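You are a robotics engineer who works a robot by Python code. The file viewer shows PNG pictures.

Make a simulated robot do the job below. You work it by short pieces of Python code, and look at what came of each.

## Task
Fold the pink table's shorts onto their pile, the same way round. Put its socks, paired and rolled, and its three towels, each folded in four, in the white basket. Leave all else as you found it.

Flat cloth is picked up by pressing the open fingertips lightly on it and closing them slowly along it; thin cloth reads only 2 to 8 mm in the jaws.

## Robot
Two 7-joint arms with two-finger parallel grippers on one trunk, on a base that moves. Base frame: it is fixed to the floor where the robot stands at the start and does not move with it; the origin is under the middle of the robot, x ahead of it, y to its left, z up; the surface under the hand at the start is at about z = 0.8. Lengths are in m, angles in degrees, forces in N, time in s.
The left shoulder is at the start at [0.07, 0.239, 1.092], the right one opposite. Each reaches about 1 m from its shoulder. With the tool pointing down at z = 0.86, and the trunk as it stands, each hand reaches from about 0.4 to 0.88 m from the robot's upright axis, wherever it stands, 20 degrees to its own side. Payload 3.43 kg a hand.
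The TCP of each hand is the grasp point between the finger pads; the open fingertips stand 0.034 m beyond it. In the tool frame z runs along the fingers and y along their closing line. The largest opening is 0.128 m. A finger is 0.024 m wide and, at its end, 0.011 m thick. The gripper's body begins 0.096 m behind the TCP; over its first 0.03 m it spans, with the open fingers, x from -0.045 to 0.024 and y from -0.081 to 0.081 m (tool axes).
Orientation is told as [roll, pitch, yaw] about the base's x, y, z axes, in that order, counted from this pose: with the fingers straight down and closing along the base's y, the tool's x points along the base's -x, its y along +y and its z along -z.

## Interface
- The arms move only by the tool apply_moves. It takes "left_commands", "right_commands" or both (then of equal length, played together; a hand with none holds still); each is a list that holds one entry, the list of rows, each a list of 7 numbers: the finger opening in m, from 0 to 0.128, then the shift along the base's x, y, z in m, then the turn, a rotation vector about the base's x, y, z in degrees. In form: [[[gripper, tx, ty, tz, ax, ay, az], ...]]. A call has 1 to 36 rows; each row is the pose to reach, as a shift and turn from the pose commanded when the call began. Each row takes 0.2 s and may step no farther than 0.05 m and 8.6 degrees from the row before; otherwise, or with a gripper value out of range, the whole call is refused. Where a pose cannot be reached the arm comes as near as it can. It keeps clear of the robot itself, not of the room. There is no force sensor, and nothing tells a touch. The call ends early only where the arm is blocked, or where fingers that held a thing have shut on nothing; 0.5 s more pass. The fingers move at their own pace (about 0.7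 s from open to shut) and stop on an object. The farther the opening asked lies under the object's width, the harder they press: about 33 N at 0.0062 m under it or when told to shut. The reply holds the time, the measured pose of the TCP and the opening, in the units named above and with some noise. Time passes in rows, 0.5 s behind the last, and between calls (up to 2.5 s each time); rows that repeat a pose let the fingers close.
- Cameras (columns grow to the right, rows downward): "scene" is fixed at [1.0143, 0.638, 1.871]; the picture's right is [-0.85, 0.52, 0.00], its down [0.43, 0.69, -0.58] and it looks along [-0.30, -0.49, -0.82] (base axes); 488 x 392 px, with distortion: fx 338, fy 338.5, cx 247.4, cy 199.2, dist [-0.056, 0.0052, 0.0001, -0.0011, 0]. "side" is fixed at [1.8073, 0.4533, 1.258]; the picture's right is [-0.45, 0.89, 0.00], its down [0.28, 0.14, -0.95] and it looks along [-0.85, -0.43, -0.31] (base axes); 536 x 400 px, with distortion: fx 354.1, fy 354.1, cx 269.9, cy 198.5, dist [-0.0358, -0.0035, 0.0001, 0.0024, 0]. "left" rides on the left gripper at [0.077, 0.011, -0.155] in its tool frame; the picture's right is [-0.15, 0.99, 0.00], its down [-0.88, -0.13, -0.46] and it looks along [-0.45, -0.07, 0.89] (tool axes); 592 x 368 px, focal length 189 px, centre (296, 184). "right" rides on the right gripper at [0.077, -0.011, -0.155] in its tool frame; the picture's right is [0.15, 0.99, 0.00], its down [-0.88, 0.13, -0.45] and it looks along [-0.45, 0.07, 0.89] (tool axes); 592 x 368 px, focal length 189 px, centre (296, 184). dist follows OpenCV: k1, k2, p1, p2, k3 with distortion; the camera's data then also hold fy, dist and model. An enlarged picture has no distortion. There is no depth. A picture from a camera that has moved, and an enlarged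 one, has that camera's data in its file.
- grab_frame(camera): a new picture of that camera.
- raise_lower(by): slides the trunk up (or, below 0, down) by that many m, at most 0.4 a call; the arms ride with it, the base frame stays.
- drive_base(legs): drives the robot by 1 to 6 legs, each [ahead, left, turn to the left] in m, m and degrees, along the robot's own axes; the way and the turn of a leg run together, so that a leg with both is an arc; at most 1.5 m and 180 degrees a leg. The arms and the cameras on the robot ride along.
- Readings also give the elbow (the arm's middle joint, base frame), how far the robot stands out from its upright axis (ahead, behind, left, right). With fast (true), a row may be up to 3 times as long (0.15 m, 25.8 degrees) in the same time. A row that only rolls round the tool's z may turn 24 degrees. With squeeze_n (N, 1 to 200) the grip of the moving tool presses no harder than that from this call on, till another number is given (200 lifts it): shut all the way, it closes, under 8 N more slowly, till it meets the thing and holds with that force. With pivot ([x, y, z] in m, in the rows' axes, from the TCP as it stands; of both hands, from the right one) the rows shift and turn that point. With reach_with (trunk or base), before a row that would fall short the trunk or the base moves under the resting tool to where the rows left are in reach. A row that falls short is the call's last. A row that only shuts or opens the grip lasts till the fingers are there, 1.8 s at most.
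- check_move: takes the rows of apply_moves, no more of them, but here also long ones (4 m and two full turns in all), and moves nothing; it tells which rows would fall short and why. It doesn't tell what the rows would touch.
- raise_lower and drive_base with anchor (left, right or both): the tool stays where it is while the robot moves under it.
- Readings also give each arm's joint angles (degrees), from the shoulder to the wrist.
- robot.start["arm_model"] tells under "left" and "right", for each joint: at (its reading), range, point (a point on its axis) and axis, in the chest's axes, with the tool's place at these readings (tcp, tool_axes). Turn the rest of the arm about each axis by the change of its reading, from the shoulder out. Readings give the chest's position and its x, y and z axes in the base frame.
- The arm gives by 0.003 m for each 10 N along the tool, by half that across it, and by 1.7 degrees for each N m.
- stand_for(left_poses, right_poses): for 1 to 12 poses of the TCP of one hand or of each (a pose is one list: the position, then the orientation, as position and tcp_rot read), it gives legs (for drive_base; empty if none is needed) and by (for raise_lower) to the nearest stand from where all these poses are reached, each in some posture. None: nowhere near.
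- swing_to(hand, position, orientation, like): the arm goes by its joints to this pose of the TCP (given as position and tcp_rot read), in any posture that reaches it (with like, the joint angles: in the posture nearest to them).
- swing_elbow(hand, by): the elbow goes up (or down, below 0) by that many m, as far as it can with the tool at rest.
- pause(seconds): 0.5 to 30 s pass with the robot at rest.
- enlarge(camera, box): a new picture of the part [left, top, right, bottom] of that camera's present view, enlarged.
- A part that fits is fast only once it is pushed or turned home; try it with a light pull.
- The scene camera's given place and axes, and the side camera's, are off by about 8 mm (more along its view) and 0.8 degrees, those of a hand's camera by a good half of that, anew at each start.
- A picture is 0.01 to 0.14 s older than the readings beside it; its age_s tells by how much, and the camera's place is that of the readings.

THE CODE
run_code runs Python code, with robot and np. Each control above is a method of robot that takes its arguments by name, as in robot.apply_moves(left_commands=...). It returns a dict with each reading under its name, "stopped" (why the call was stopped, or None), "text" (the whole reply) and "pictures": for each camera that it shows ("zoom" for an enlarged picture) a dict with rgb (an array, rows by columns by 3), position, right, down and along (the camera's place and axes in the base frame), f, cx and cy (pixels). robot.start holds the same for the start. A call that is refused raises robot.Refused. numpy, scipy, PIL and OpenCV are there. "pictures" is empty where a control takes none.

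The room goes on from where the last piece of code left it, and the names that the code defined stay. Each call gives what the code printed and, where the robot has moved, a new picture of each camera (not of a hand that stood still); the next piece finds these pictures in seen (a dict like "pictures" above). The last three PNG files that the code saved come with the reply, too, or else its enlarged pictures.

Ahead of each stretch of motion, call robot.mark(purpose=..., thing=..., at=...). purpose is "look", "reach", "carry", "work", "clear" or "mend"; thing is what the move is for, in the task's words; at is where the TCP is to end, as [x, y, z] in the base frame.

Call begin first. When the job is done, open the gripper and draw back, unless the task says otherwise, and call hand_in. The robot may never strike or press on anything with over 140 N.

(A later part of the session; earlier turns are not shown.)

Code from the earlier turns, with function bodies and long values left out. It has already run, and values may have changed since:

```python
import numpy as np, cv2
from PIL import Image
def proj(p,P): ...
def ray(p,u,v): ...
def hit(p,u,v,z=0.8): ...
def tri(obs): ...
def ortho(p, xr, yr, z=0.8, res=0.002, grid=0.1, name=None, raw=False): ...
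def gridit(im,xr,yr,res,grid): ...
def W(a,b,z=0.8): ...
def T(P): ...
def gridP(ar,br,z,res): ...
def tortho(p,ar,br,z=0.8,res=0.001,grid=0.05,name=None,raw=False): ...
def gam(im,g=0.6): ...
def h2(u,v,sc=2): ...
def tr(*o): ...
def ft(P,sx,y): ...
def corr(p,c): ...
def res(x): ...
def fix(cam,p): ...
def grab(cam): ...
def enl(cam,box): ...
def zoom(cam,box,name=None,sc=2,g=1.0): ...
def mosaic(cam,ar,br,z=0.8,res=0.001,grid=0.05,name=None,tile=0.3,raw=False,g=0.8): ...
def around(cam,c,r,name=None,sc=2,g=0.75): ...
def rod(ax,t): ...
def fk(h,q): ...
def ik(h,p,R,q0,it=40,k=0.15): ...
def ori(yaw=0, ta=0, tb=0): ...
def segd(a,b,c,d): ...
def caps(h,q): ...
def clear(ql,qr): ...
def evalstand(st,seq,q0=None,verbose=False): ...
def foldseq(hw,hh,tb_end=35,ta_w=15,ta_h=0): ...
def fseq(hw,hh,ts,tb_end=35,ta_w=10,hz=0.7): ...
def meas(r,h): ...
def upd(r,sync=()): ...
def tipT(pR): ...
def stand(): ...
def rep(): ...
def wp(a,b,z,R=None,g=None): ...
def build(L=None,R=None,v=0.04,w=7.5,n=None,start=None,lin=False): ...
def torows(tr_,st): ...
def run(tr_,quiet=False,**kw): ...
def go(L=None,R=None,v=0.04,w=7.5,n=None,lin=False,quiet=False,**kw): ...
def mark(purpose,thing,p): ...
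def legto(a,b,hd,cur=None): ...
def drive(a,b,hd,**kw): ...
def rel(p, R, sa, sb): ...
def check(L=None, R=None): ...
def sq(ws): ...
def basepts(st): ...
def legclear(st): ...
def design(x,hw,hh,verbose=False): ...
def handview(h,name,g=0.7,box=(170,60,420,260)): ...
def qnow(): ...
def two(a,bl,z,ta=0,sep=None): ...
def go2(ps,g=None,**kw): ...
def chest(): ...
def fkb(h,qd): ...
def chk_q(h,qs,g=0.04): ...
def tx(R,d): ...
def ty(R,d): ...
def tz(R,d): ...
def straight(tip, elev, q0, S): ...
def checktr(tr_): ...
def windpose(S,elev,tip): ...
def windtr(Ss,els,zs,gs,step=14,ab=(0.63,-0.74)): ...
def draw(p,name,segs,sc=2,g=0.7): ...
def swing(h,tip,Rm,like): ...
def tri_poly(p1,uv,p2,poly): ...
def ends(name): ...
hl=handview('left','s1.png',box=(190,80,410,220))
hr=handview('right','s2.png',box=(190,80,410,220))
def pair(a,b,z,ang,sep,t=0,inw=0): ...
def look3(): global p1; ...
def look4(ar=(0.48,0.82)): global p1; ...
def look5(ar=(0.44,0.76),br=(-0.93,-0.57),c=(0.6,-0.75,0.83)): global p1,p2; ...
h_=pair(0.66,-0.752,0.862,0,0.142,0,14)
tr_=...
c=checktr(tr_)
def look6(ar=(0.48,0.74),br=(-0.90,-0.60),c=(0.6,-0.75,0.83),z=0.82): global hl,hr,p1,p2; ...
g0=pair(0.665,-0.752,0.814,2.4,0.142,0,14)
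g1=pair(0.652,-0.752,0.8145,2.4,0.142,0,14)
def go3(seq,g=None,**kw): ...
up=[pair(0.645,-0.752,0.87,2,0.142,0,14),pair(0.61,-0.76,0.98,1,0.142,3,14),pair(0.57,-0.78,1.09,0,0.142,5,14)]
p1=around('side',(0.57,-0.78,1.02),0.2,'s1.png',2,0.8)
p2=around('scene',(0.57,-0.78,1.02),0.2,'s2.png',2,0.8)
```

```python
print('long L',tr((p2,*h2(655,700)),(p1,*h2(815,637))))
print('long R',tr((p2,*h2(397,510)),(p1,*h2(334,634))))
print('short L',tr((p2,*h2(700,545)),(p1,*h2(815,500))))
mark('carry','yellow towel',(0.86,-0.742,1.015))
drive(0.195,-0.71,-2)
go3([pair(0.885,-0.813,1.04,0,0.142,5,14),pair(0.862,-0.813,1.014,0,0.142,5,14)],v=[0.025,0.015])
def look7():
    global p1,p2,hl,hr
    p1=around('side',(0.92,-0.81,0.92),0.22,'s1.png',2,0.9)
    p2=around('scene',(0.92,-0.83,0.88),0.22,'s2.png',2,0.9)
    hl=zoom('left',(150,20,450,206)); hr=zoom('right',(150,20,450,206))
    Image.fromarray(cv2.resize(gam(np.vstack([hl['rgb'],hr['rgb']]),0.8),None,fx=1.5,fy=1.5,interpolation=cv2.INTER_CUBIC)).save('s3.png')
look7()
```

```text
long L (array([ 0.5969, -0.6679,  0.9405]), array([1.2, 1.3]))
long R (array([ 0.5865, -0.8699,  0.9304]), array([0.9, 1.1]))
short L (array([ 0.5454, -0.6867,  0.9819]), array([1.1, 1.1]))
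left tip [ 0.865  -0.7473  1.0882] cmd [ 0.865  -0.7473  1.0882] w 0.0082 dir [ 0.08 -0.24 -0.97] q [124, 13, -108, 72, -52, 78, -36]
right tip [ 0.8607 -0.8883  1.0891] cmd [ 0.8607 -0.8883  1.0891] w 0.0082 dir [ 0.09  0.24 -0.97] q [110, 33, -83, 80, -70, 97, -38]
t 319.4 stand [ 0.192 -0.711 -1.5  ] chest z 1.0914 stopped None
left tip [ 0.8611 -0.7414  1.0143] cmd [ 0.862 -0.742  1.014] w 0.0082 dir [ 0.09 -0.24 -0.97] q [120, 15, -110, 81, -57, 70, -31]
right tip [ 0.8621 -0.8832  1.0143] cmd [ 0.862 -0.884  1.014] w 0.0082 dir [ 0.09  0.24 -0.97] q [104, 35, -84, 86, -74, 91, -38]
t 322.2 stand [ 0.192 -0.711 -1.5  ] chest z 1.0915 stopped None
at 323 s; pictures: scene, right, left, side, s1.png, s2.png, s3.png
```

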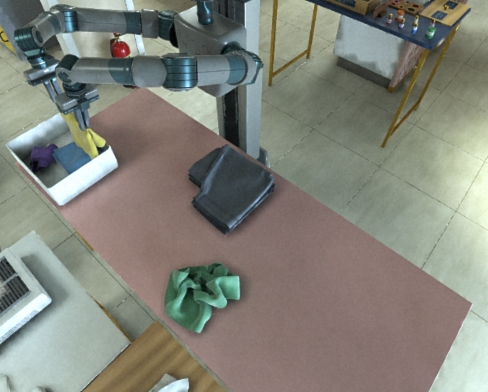

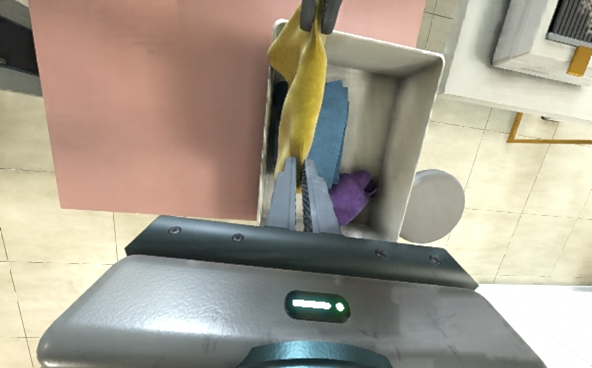

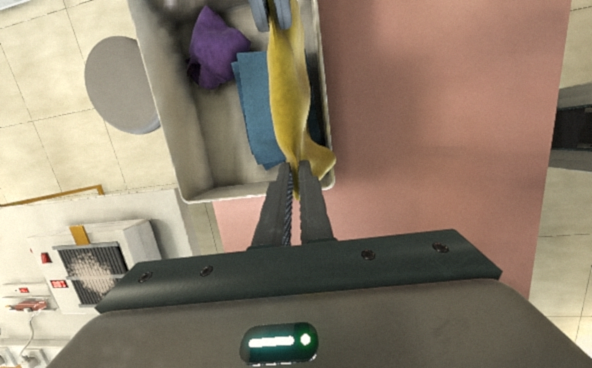

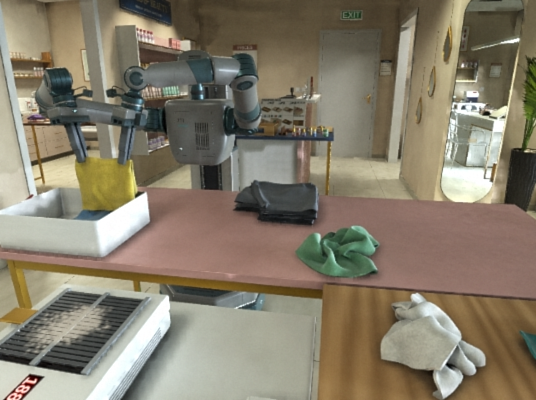

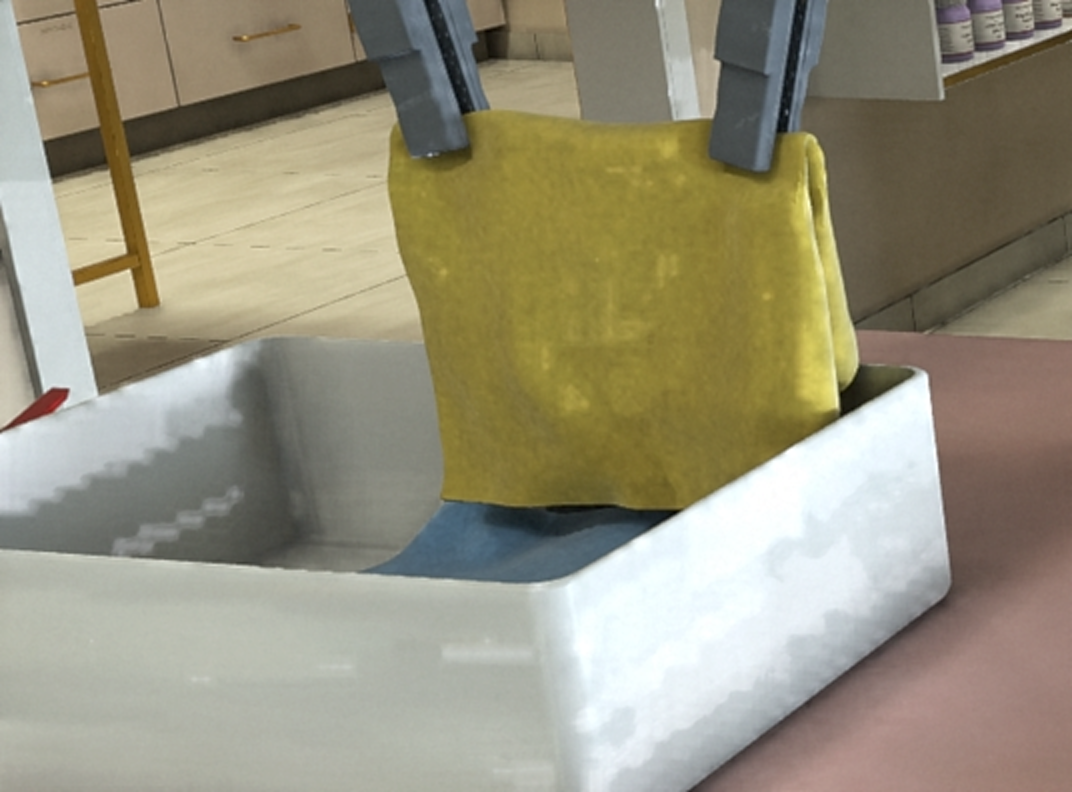

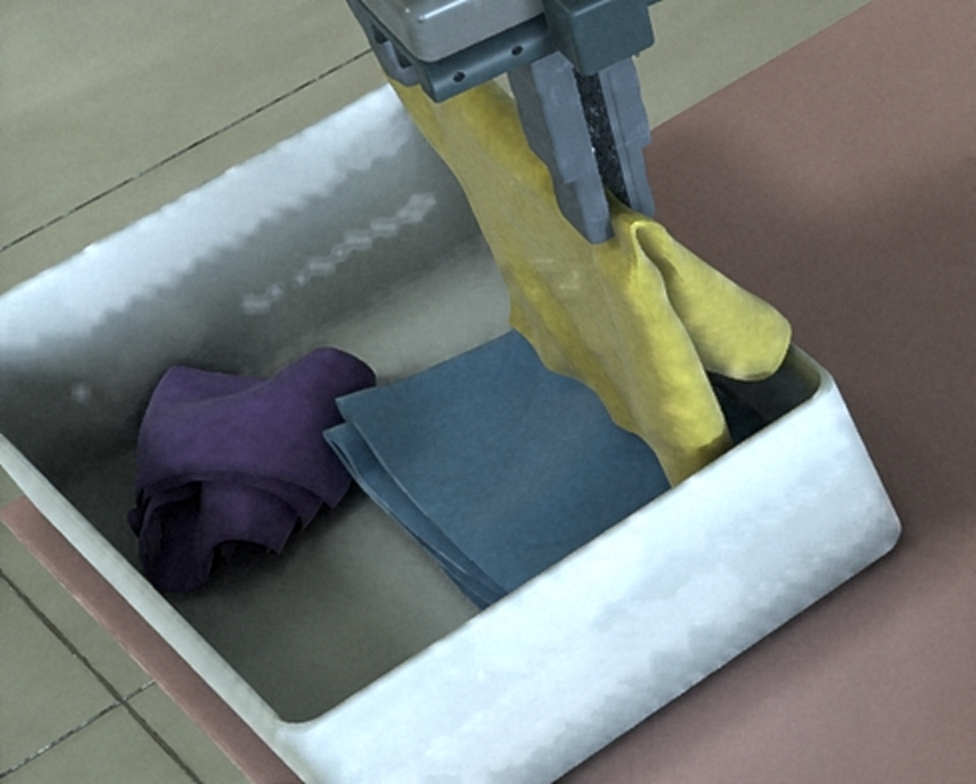

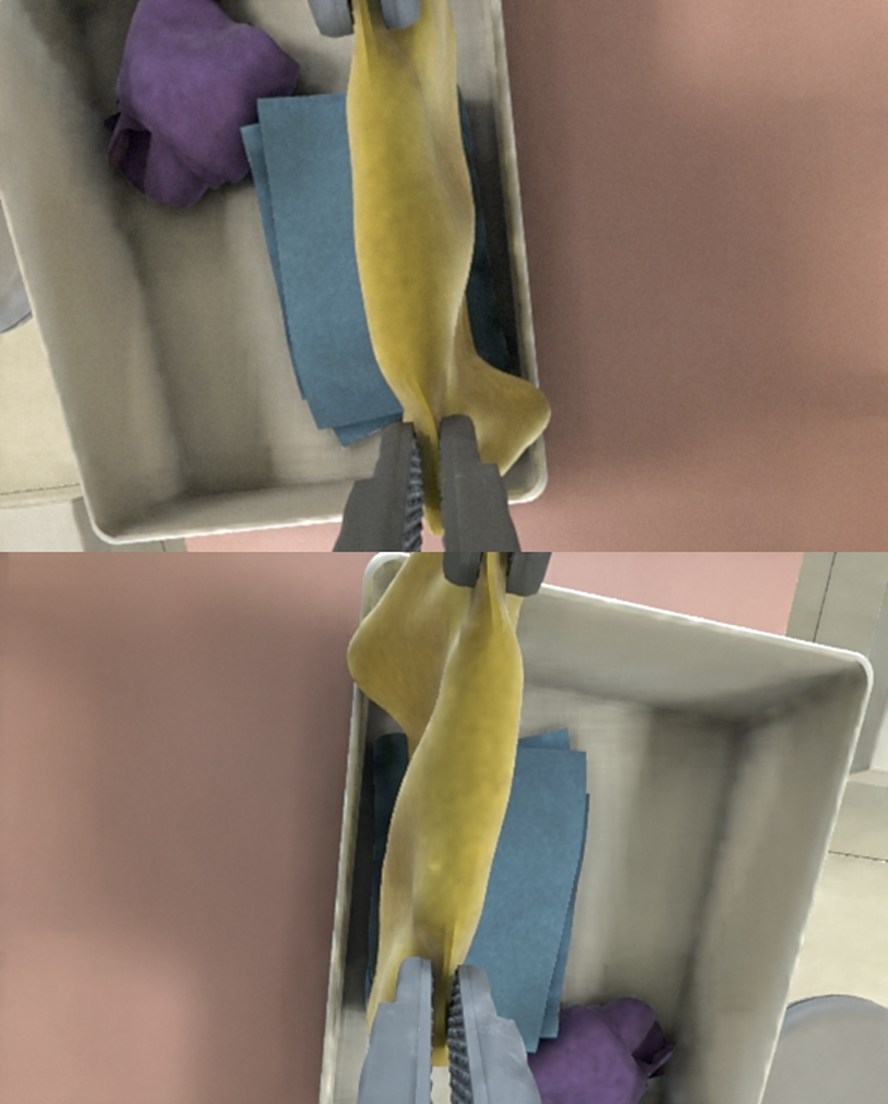

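```python
B=-0.813
seq=[pair(0.838,B,1.008,0,0.142,5,14),pair(0.842,B,0.983,0,0.142,5,14),pair(0.885,B,0.965,0,0.142,4,14),pair(0.93,B,0.932,0,0.142,2,14),pair(0.967,B,0.89,0,0.142,0,14),pair(0.99,B,0.853,0,0.142,0,14)]
mark('carry','yellow towel',seq[-1]['left'][0])
go3(seq,v=[0.013,0.013,0.022,0.028,0.028,0.018])
look7()
```

```text
left tip [ 0.9899 -0.7422  0.8532] cmd [ 0.99  -0.742  0.853] w 0.0082 dir [ 0.   -0.24 -0.97] q [98, 2, -111, 39, -57, 75, -56]
right tip [ 0.9905 -0.8836  0.8533] cmd [ 0.99  -0.884  0.853] w 0.0082 dir [ 0.    0.24 -0.97] q [92, 19, -88, 47, -78, 86, -64]
t 326.9 stand [ 0.192 -0.711 -1.5  ] chest z 1.0911 stopped None
at 327 s; pictures: scene, right, left, side, s1.png, s2.png, s3.png
```

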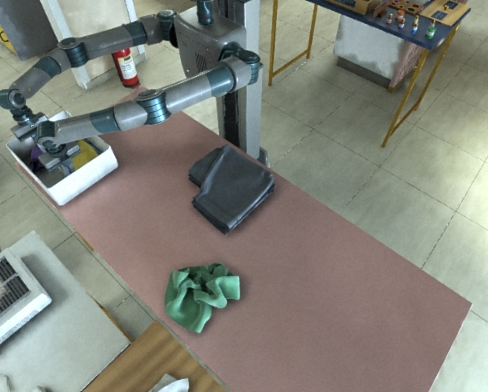

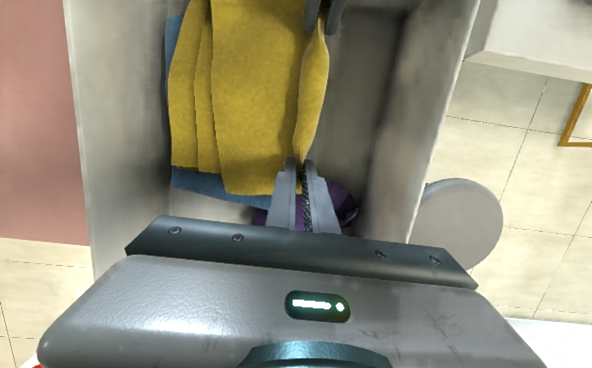

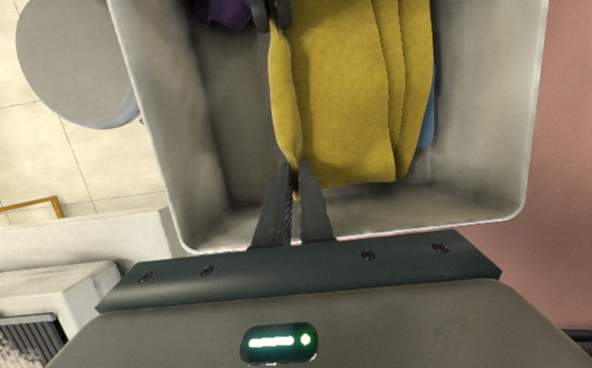

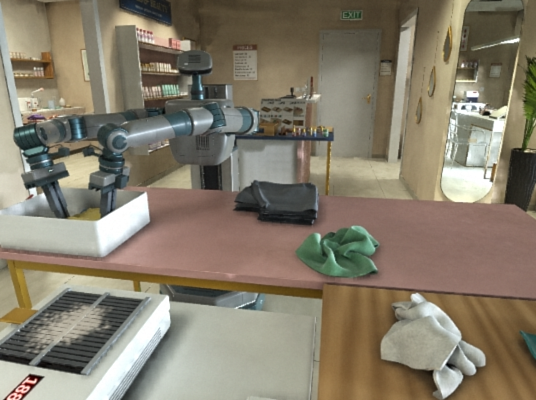

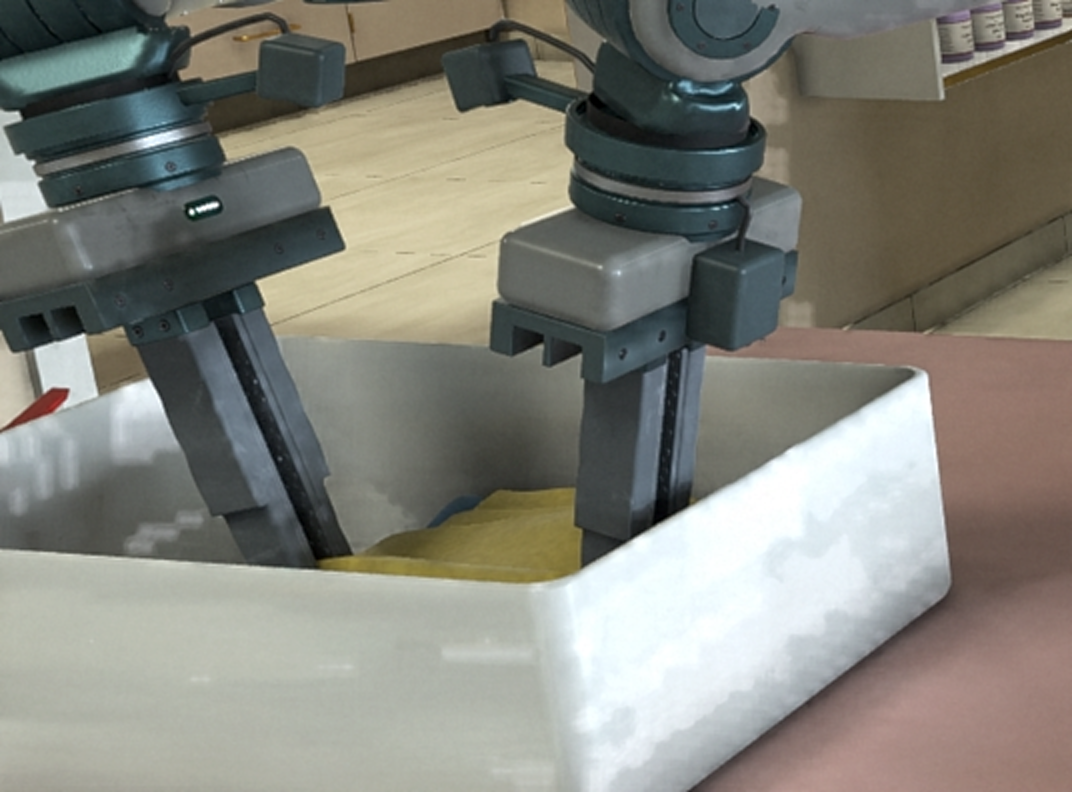

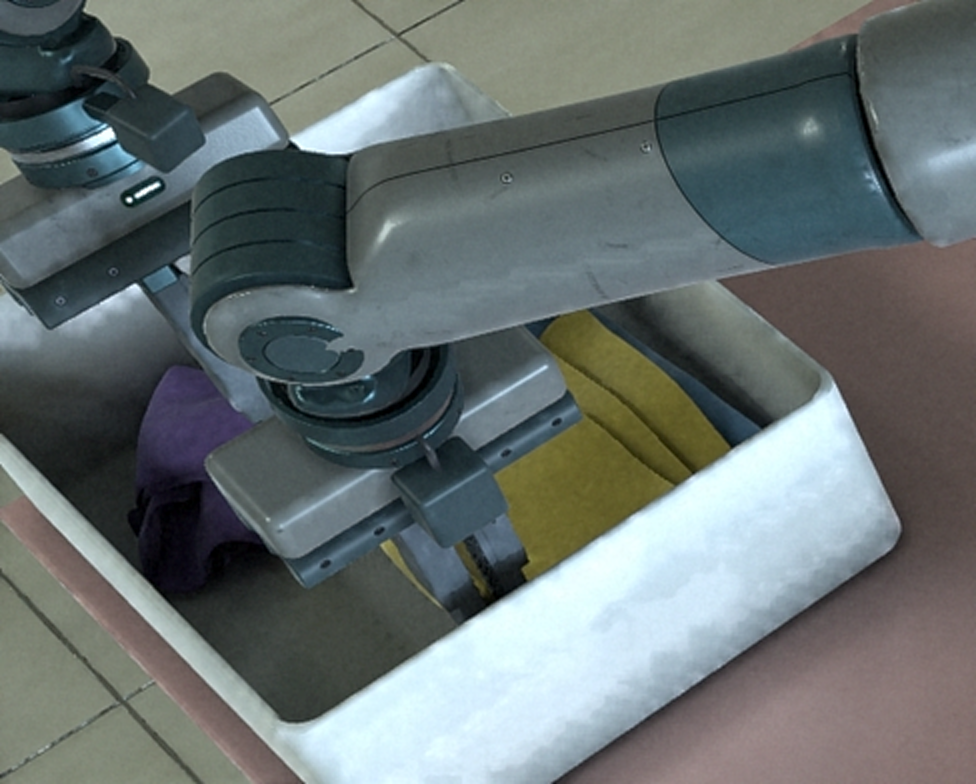

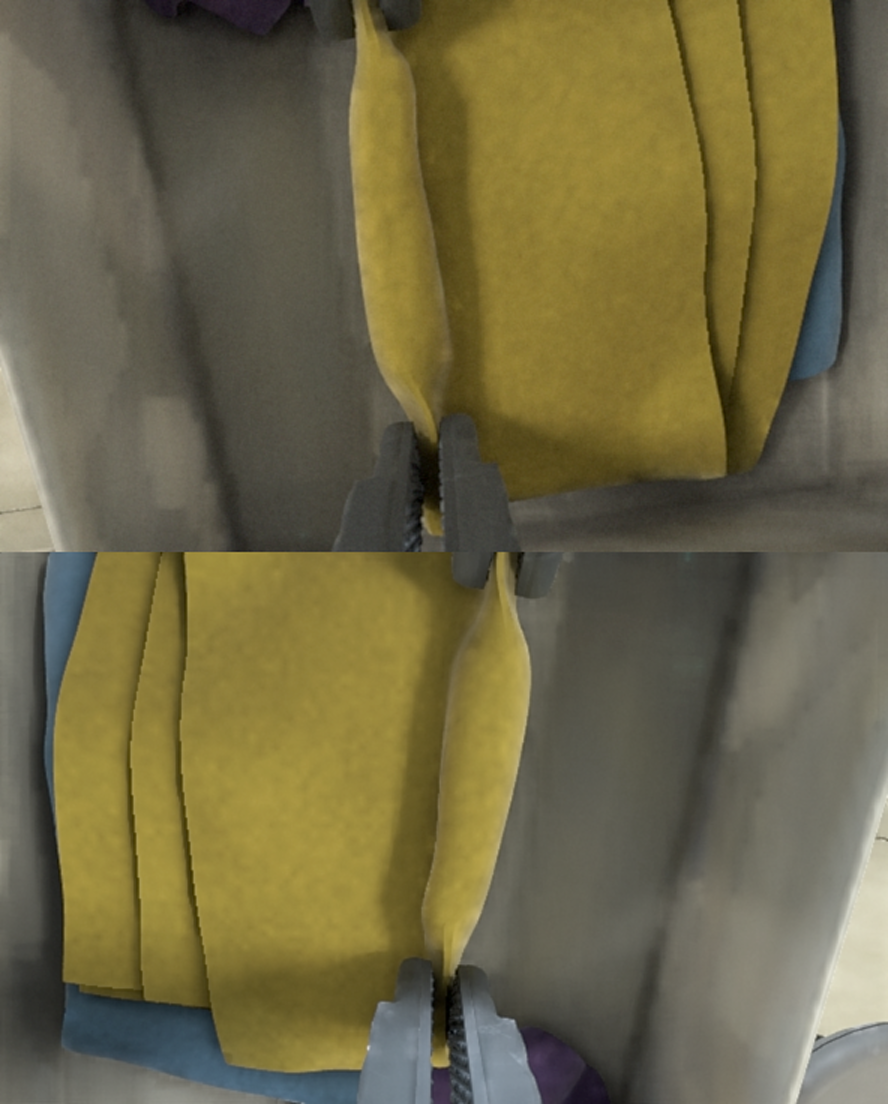

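```python
hl=zoom('left',(200,0,500,220)); hr=zoom('right',(110,0,410,220))
ar=(0.80,1.06);br=(-0.97,-0.67)
Image.fromarray(gam(np.hstack([tortho(hl,ar,br,0.84,0.0005),tortho(hr,ar,br,0.84,0.0005)]),0.7)).save('s1.png')
```

```text
at 327 s; pictures: s1.png
```

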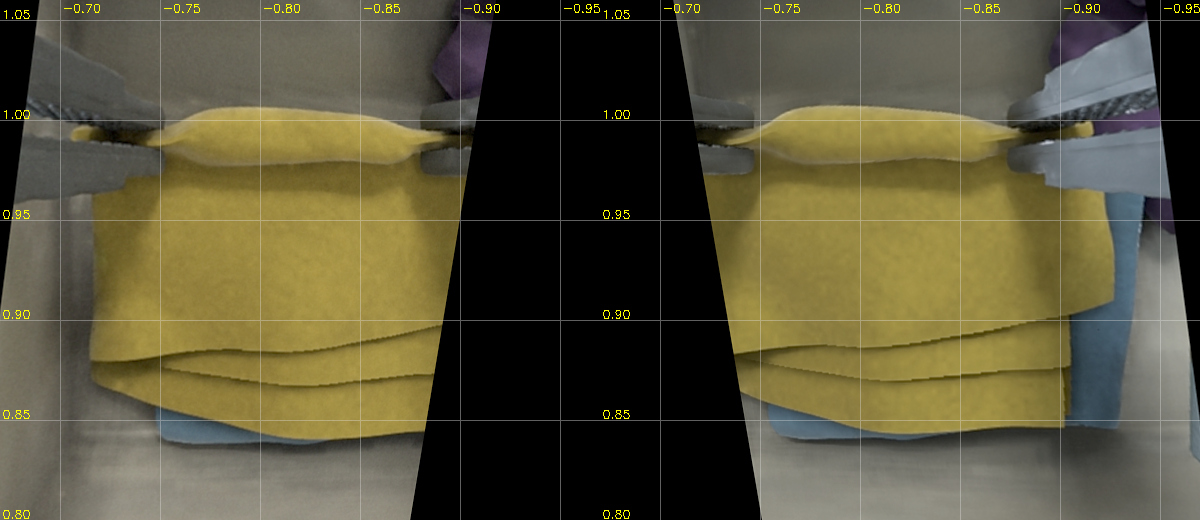

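```python
x=pair(0.962,B,0.855,-4,0.142,6,14)
mark('work','yellow towel',x['left'][0])
go3([x],v=0.008)
def look8():
    global hl,hr
    hl=zoom('left',(200,0,500,220)); hr=zoom('right',(110,0,410,220))
    ar=(0.80,1.06);br=(-0.97,-0.67)
    Image.fromarray(gam(np.hstack([tortho(hl,ar,br,0.84,0.0005),tortho(hr,ar,br,0.84,0.0005)]),0.7)).save('s1.png')
look8()
```

```text
left tip [ 0.9664 -0.7423  0.8549] cmd [ 0.967  -0.7422  0.855 ] w 0.0082 dir [ 0.08 -0.25 -0.96] q [103, 8, -115, 59, -60, 64, -49]
right tip [ 0.9577 -0.8833  0.8546] cmd [ 0.957  -0.8838  0.855 ] w 0.0082 dir [ 0.12  0.24 -0.96] q [92, 29, -89, 71, -83, 78, -46]
t 328.5 stand [ 0.192 -0.711 -1.5  ] chest z 1.0916 stopped None
at 328 s; pictures: scene, right, left, side, s1.png
```

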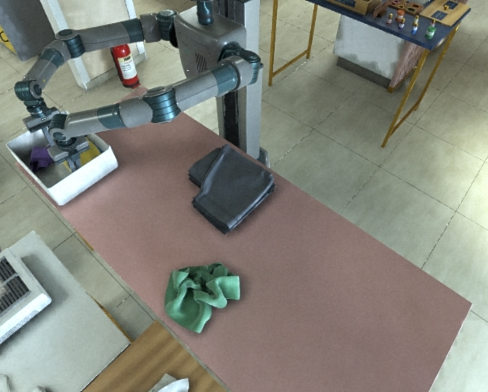

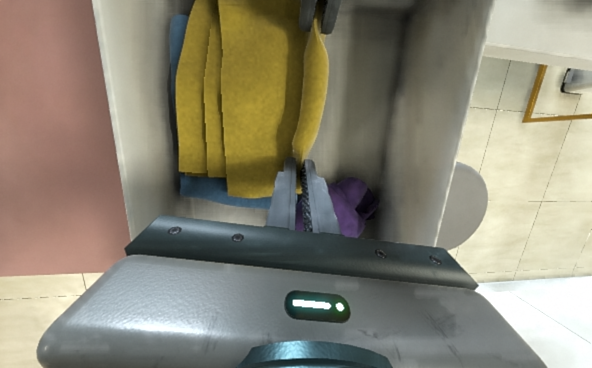

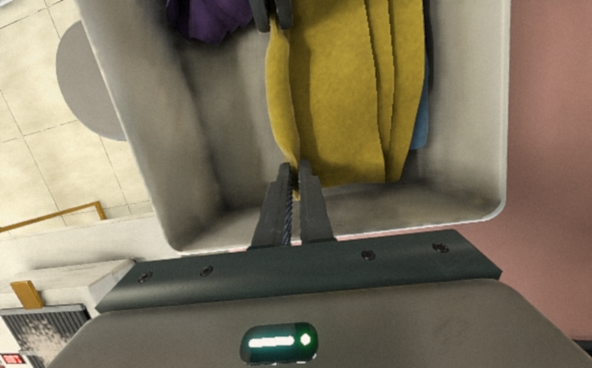

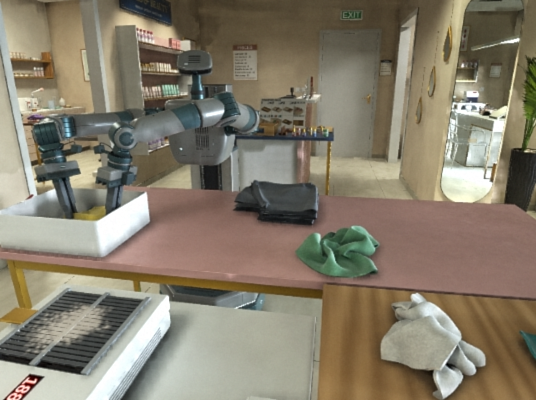

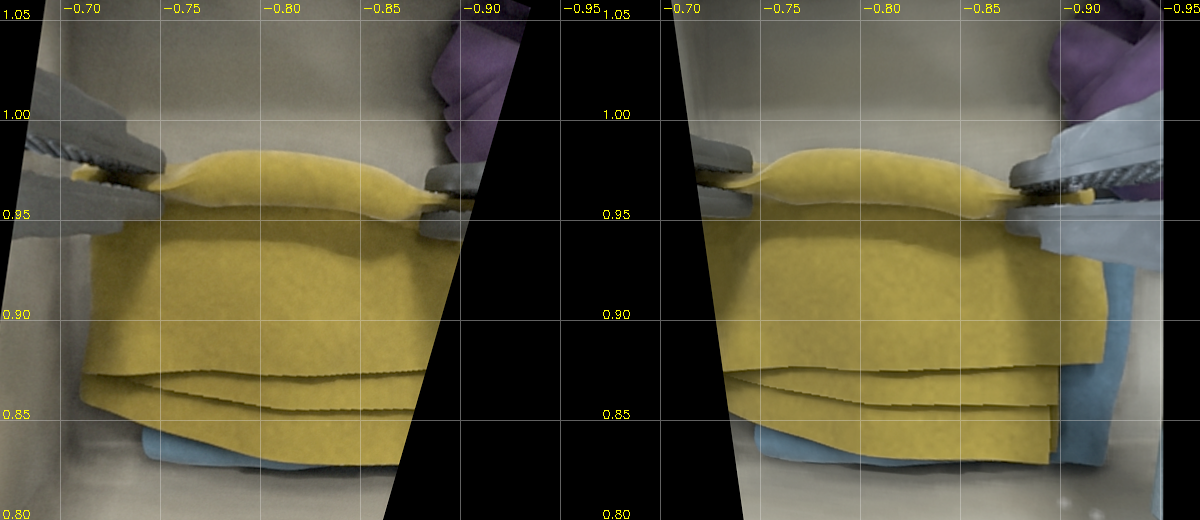

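```python
x=pair(0.935,B,0.857,-3,0.142,6,14)
mark('work','yellow towel',x['left'][0])
go3([x],v=0.008)
look8()
```

```text
left tip [ 0.938  -0.7412  0.8572] cmd [ 0.9387 -0.7421  0.857 ] w 0.0082 dir [ 0.09 -0.25 -0.96] q [106, 11, -116, 69, -62, 61, -42]
right tip [ 0.9319 -0.8834  0.857 ] cmd [ 0.9313 -0.8839  0.857 ] w 0.0082 dir [ 0.12  0.24 -0.96] q [92, 32, -89, 78, -84, 78, -43]
t 329.8 stand [ 0.192 -0.711 -1.5  ] chest z 1.0916 stopped None
at 330 s; pictures: scene, right, left, side, s1.png
```

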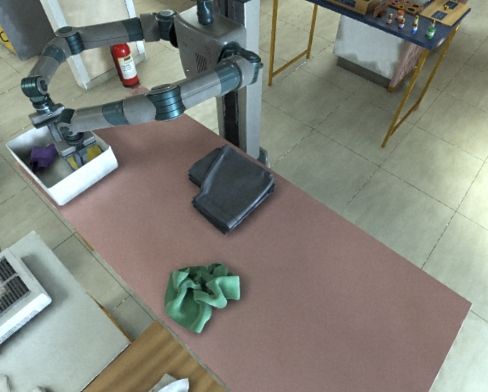

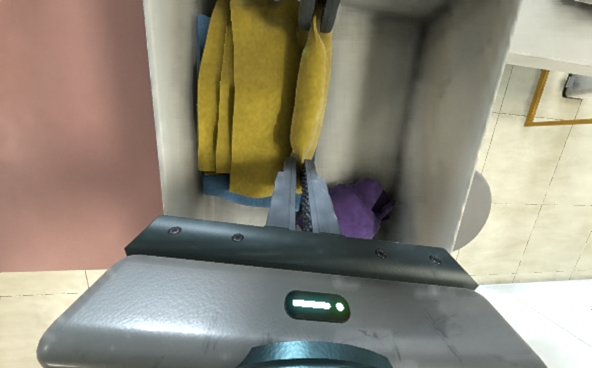

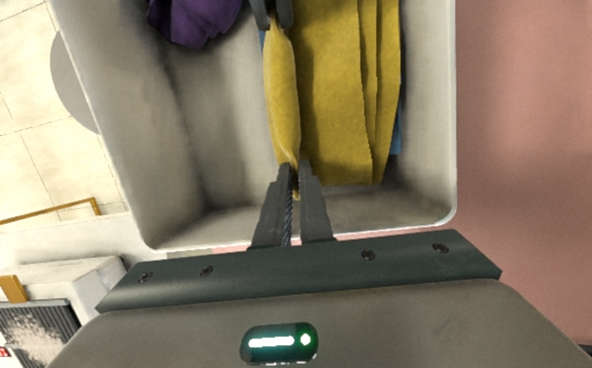

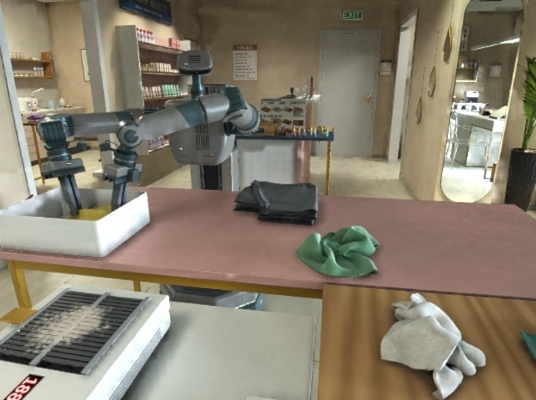

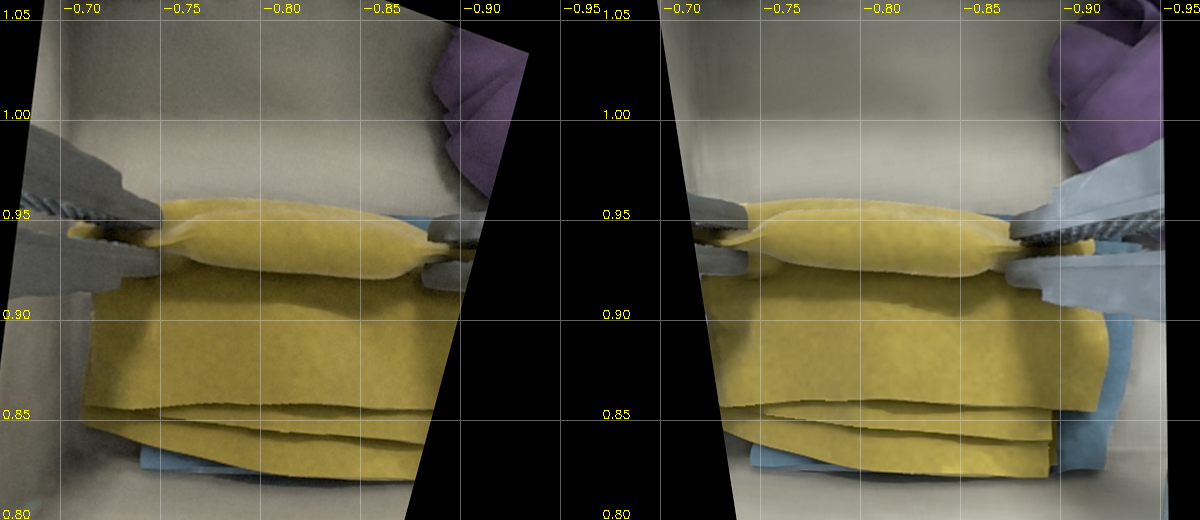

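```python
seq=[pair(0.948,B,0.860,-2,0.142,5,14),pair(0.952,B,0.89,-1,0.155,4,13),pair(0.91,-0.79,0.985,0,0.22,2,7)]
mark('clear','yellow towel',seq[-1]['left'][0])
go3(seq,[0.04,0.042,0.038],v=[0.02,0.025,0.04],n=[3,None,None])
hl=zoom('left',(180,20,440,200)); hr=zoom('right',(160,20,420,200))
ar=(0.78,1.10);br=(-1.05,-0.67)
Image.fromarray(gam(np.hstack([tortho(hl,ar,br,0.84,0.0006),tortho(hr,ar,br,0.84,0.0006)]),0.7)).save('s1.png')
p2=around('scene',(0.92,-0.85,0.85),0.18,'s2.png',2,0.8)
p1=around('side',(0.92,-0.85,0.87),0.18,'s3.png',2,0.8)
```

```text
left tip [ 0.9094 -0.6794  0.9857] cmd [ 0.91  -0.68   0.985] w 0.0371 dir [ 0.04 -0.12 -0.99] q [117, 14, -115, 69, -56, 78, -41]
right tip [ 0.9104 -0.8991  0.9857] cmd [ 0.91  -0.9    0.985] w 0.037 dir [ 0.03  0.12 -0.99] q [103, 28, -87, 72, -78, 96, -46]
t 332.8 stand [ 0.192 -0.711 -1.4  ] chest z 1.0919 stopped None
at 333 s; pictures: scene, right, left, side, s1.png, s2.png, s3.png
```

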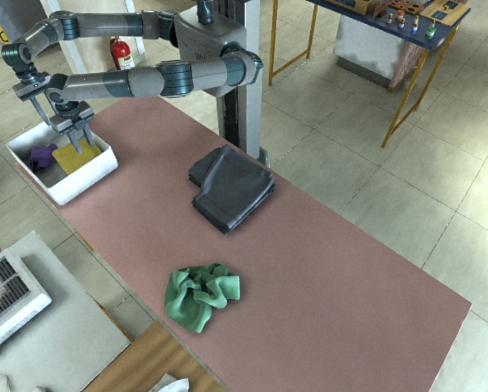

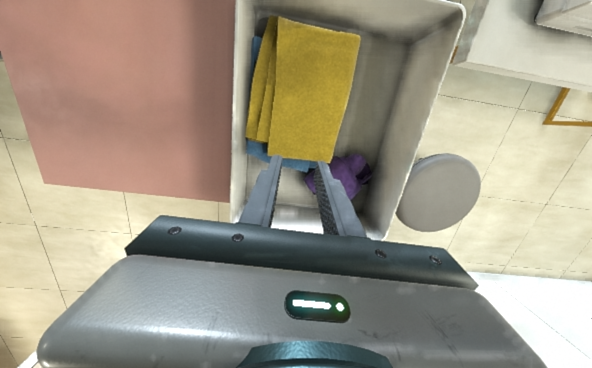

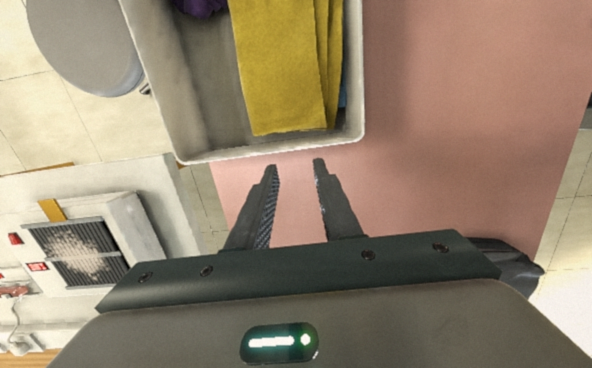

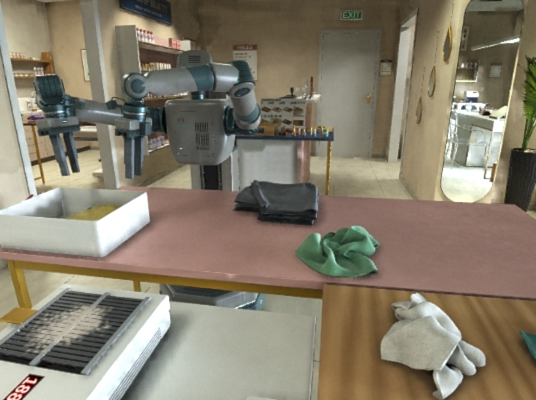

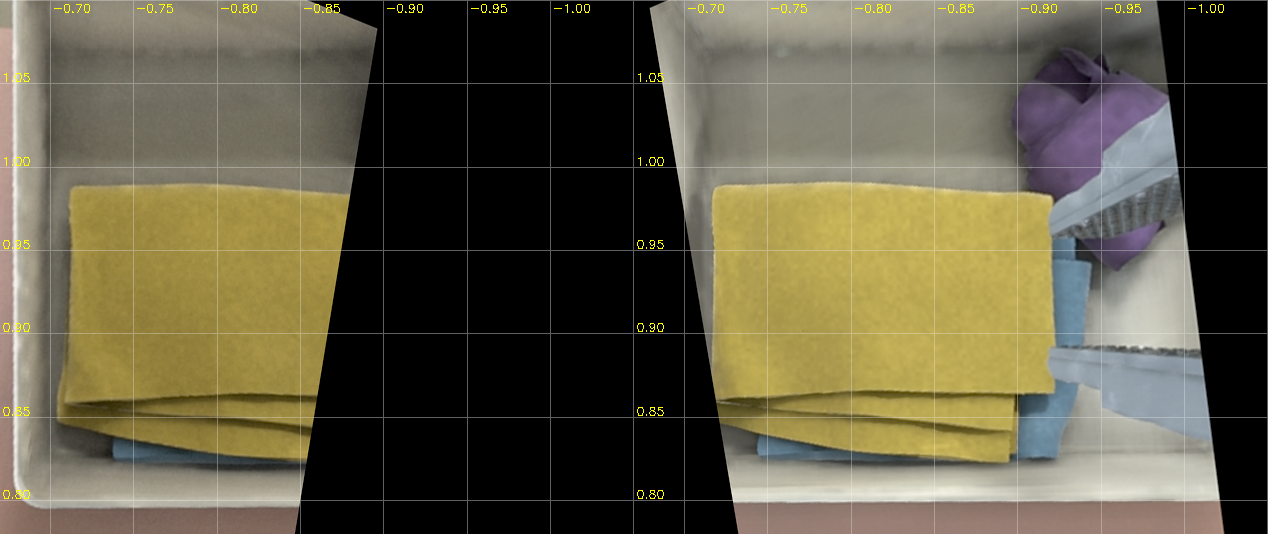

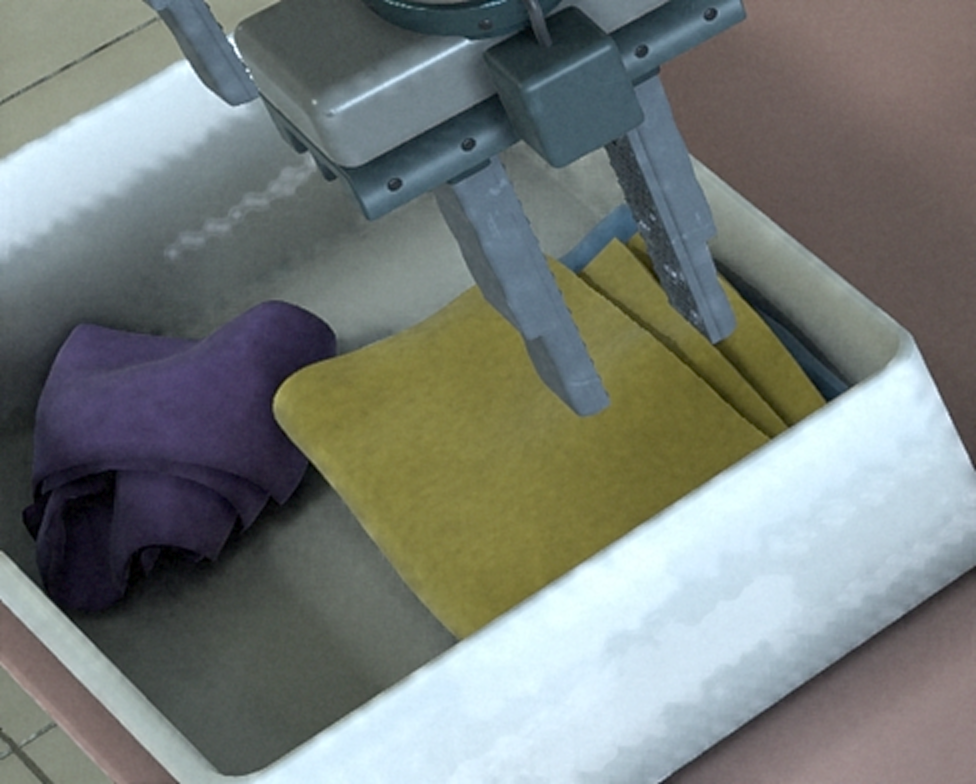

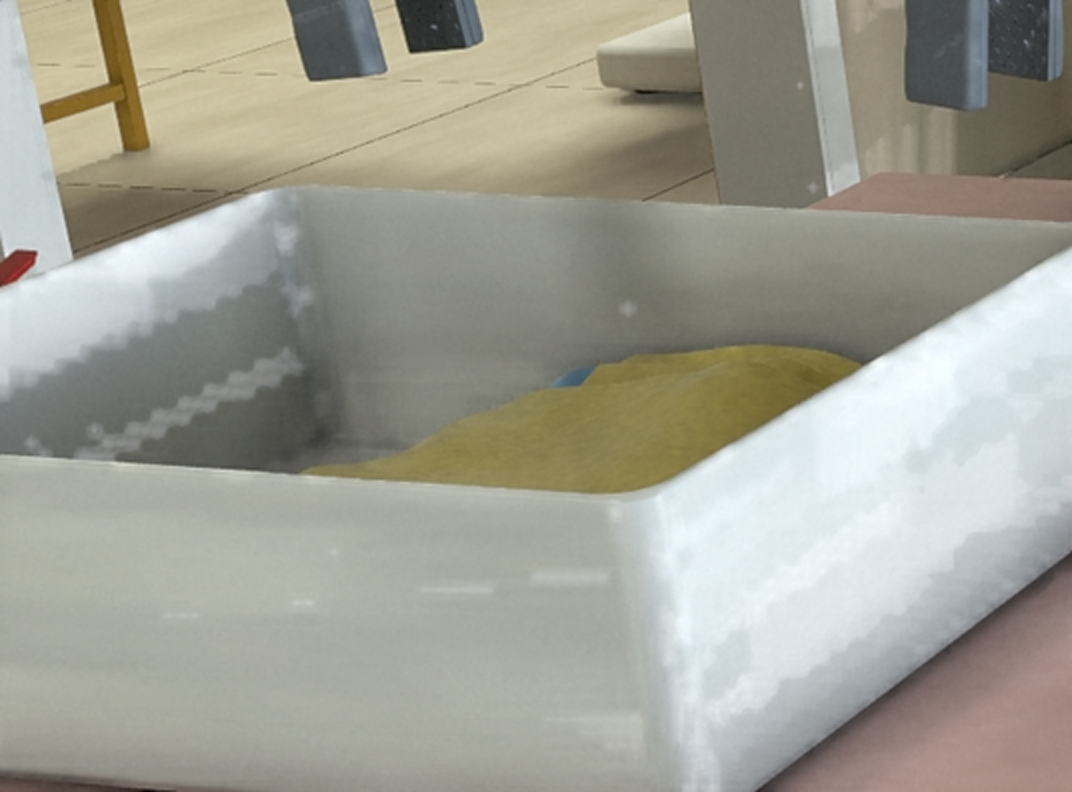

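```python
gs=around('scene',(0.97,-0.05,0.82),0.19,'s1.png',2,0.7)
gd=around('side',(0.97,-0.05,0.82),0.17,'s2.png',2,0.7)
mosaic('scene',(0.80,1.12),(-0.21,0.12),0.81,0.0004,name='s3.png',tile=0.17,g=0.7)
```

```text
at 333 s; pictures: s1.png, s2.png, s3.png
```

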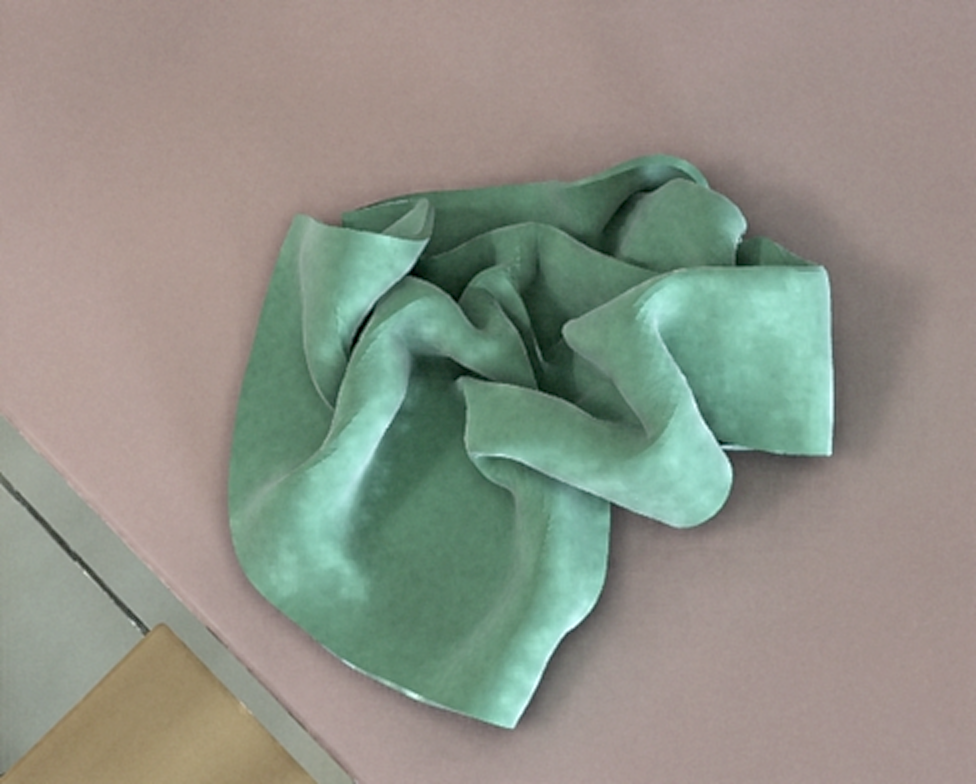

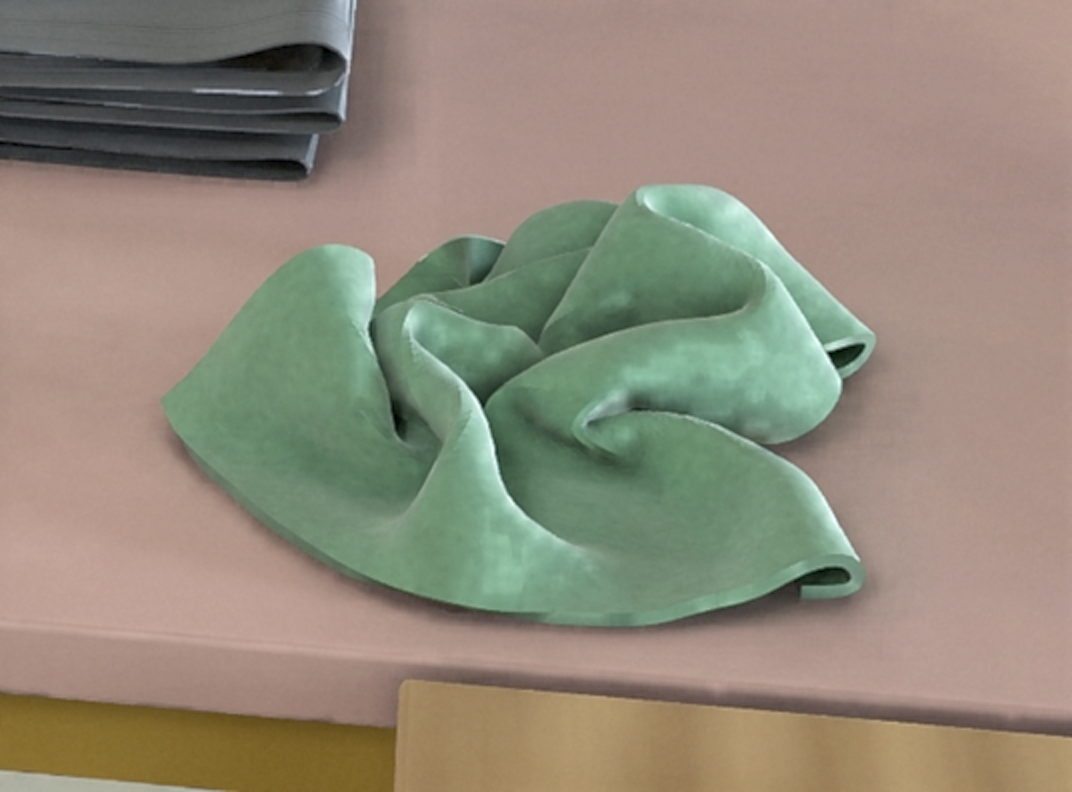

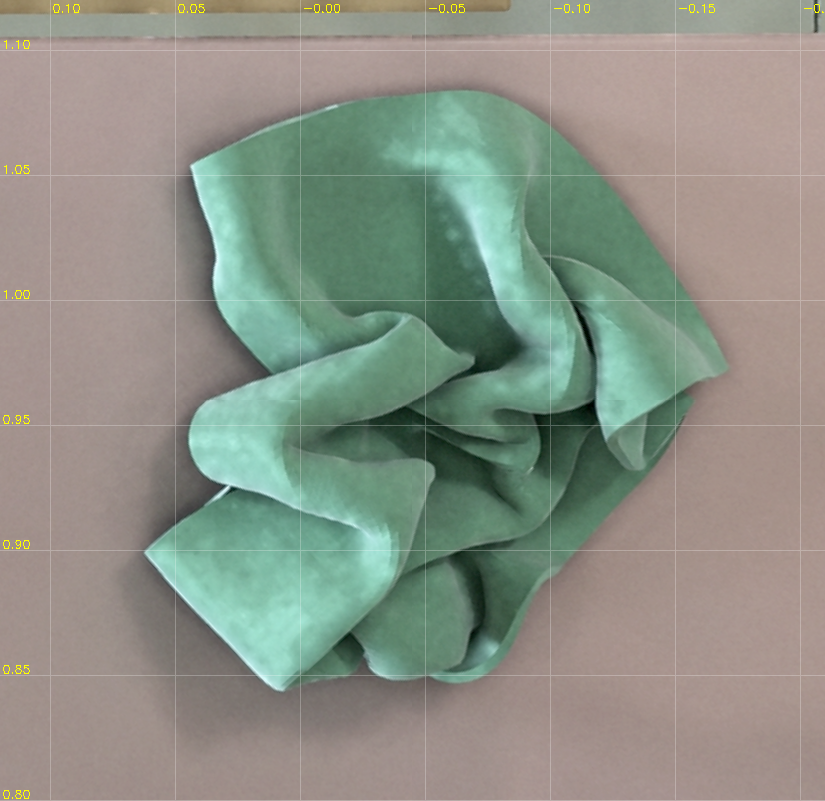

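```python
print('G1',tr((gs,*h2(298,215)),(gd,*h2(163,402))))
print('G2fold',tr((gs,*h2(514,727)),(gd,*h2(862,572))))
mark('reach','green towel',(0.975,-0.158,0.885))
drive(0.203,-0.10,-9)
RR=ori(-146,6.6,4.5)
tr_=build(L=[wp(0.95,-0.04,0.975,ori(85,3,-4),0.036),wp(0.99,0.06,0.95,ori(80,5,-4),0.036)],R=[wp(0.93,-0.27,0.95,ori(-118,5,5),0.036),wp(0.968,-0.162,0.885,RR,0.036)],v=0.042)
print(checktr(tr_)); run(tr_)
hl=handview('left','s1.png',box=(170,30,450,210)); hr=handview('right','s2.png',box=(190,70,410,210))
```

```text
G1 (array([ 0.9722, -0.1712,  0.8081]), array([0.1, 0.1]))
G2fold (array([1.0532, 0.0433, 0.8107]), array([1.3, 1.7]))
left tip [ 0.9189 -0.1668  0.9852] cmd [ 0.9189 -0.1668  0.9852] w 0.0371 dir [ 0.02 -0.13 -0.99] q [117, 14, -115, 69, -56, 78, -41]
right tip [ 0.8916 -0.3851  0.9848] cmd [ 0.8916 -0.3851  0.9848] w 0.037 dir [ 0.05  0.12 -0.99] q [103, 28, -87, 72, -78, 96, -46]
t 336.3 stand [ 0.203 -0.102 -8.6  ] chest z 1.0918 stopped None
every row is in reach
left tip [0.9895 0.0625 0.9498] cmd [0.99 0.06 0.95] w 0.0371 dir [ 0.09 -0.07 -0.99] q [116, 33, -119, 71, -65, 78, -60]
right tip [ 0.9677 -0.1594  0.8849] cmd [ 0.968 -0.162  0.885] w 0.037 dir [ 0.11  0.08 -0.99] q [97, 0, -93, 52, -84, 84, 9]
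t 338.7 stand [ 0.203 -0.101 -8.6  ] chest z 1.0918 stopped None
at 339 s; pictures: scene, right, left, side, s1.png, s2.png
```

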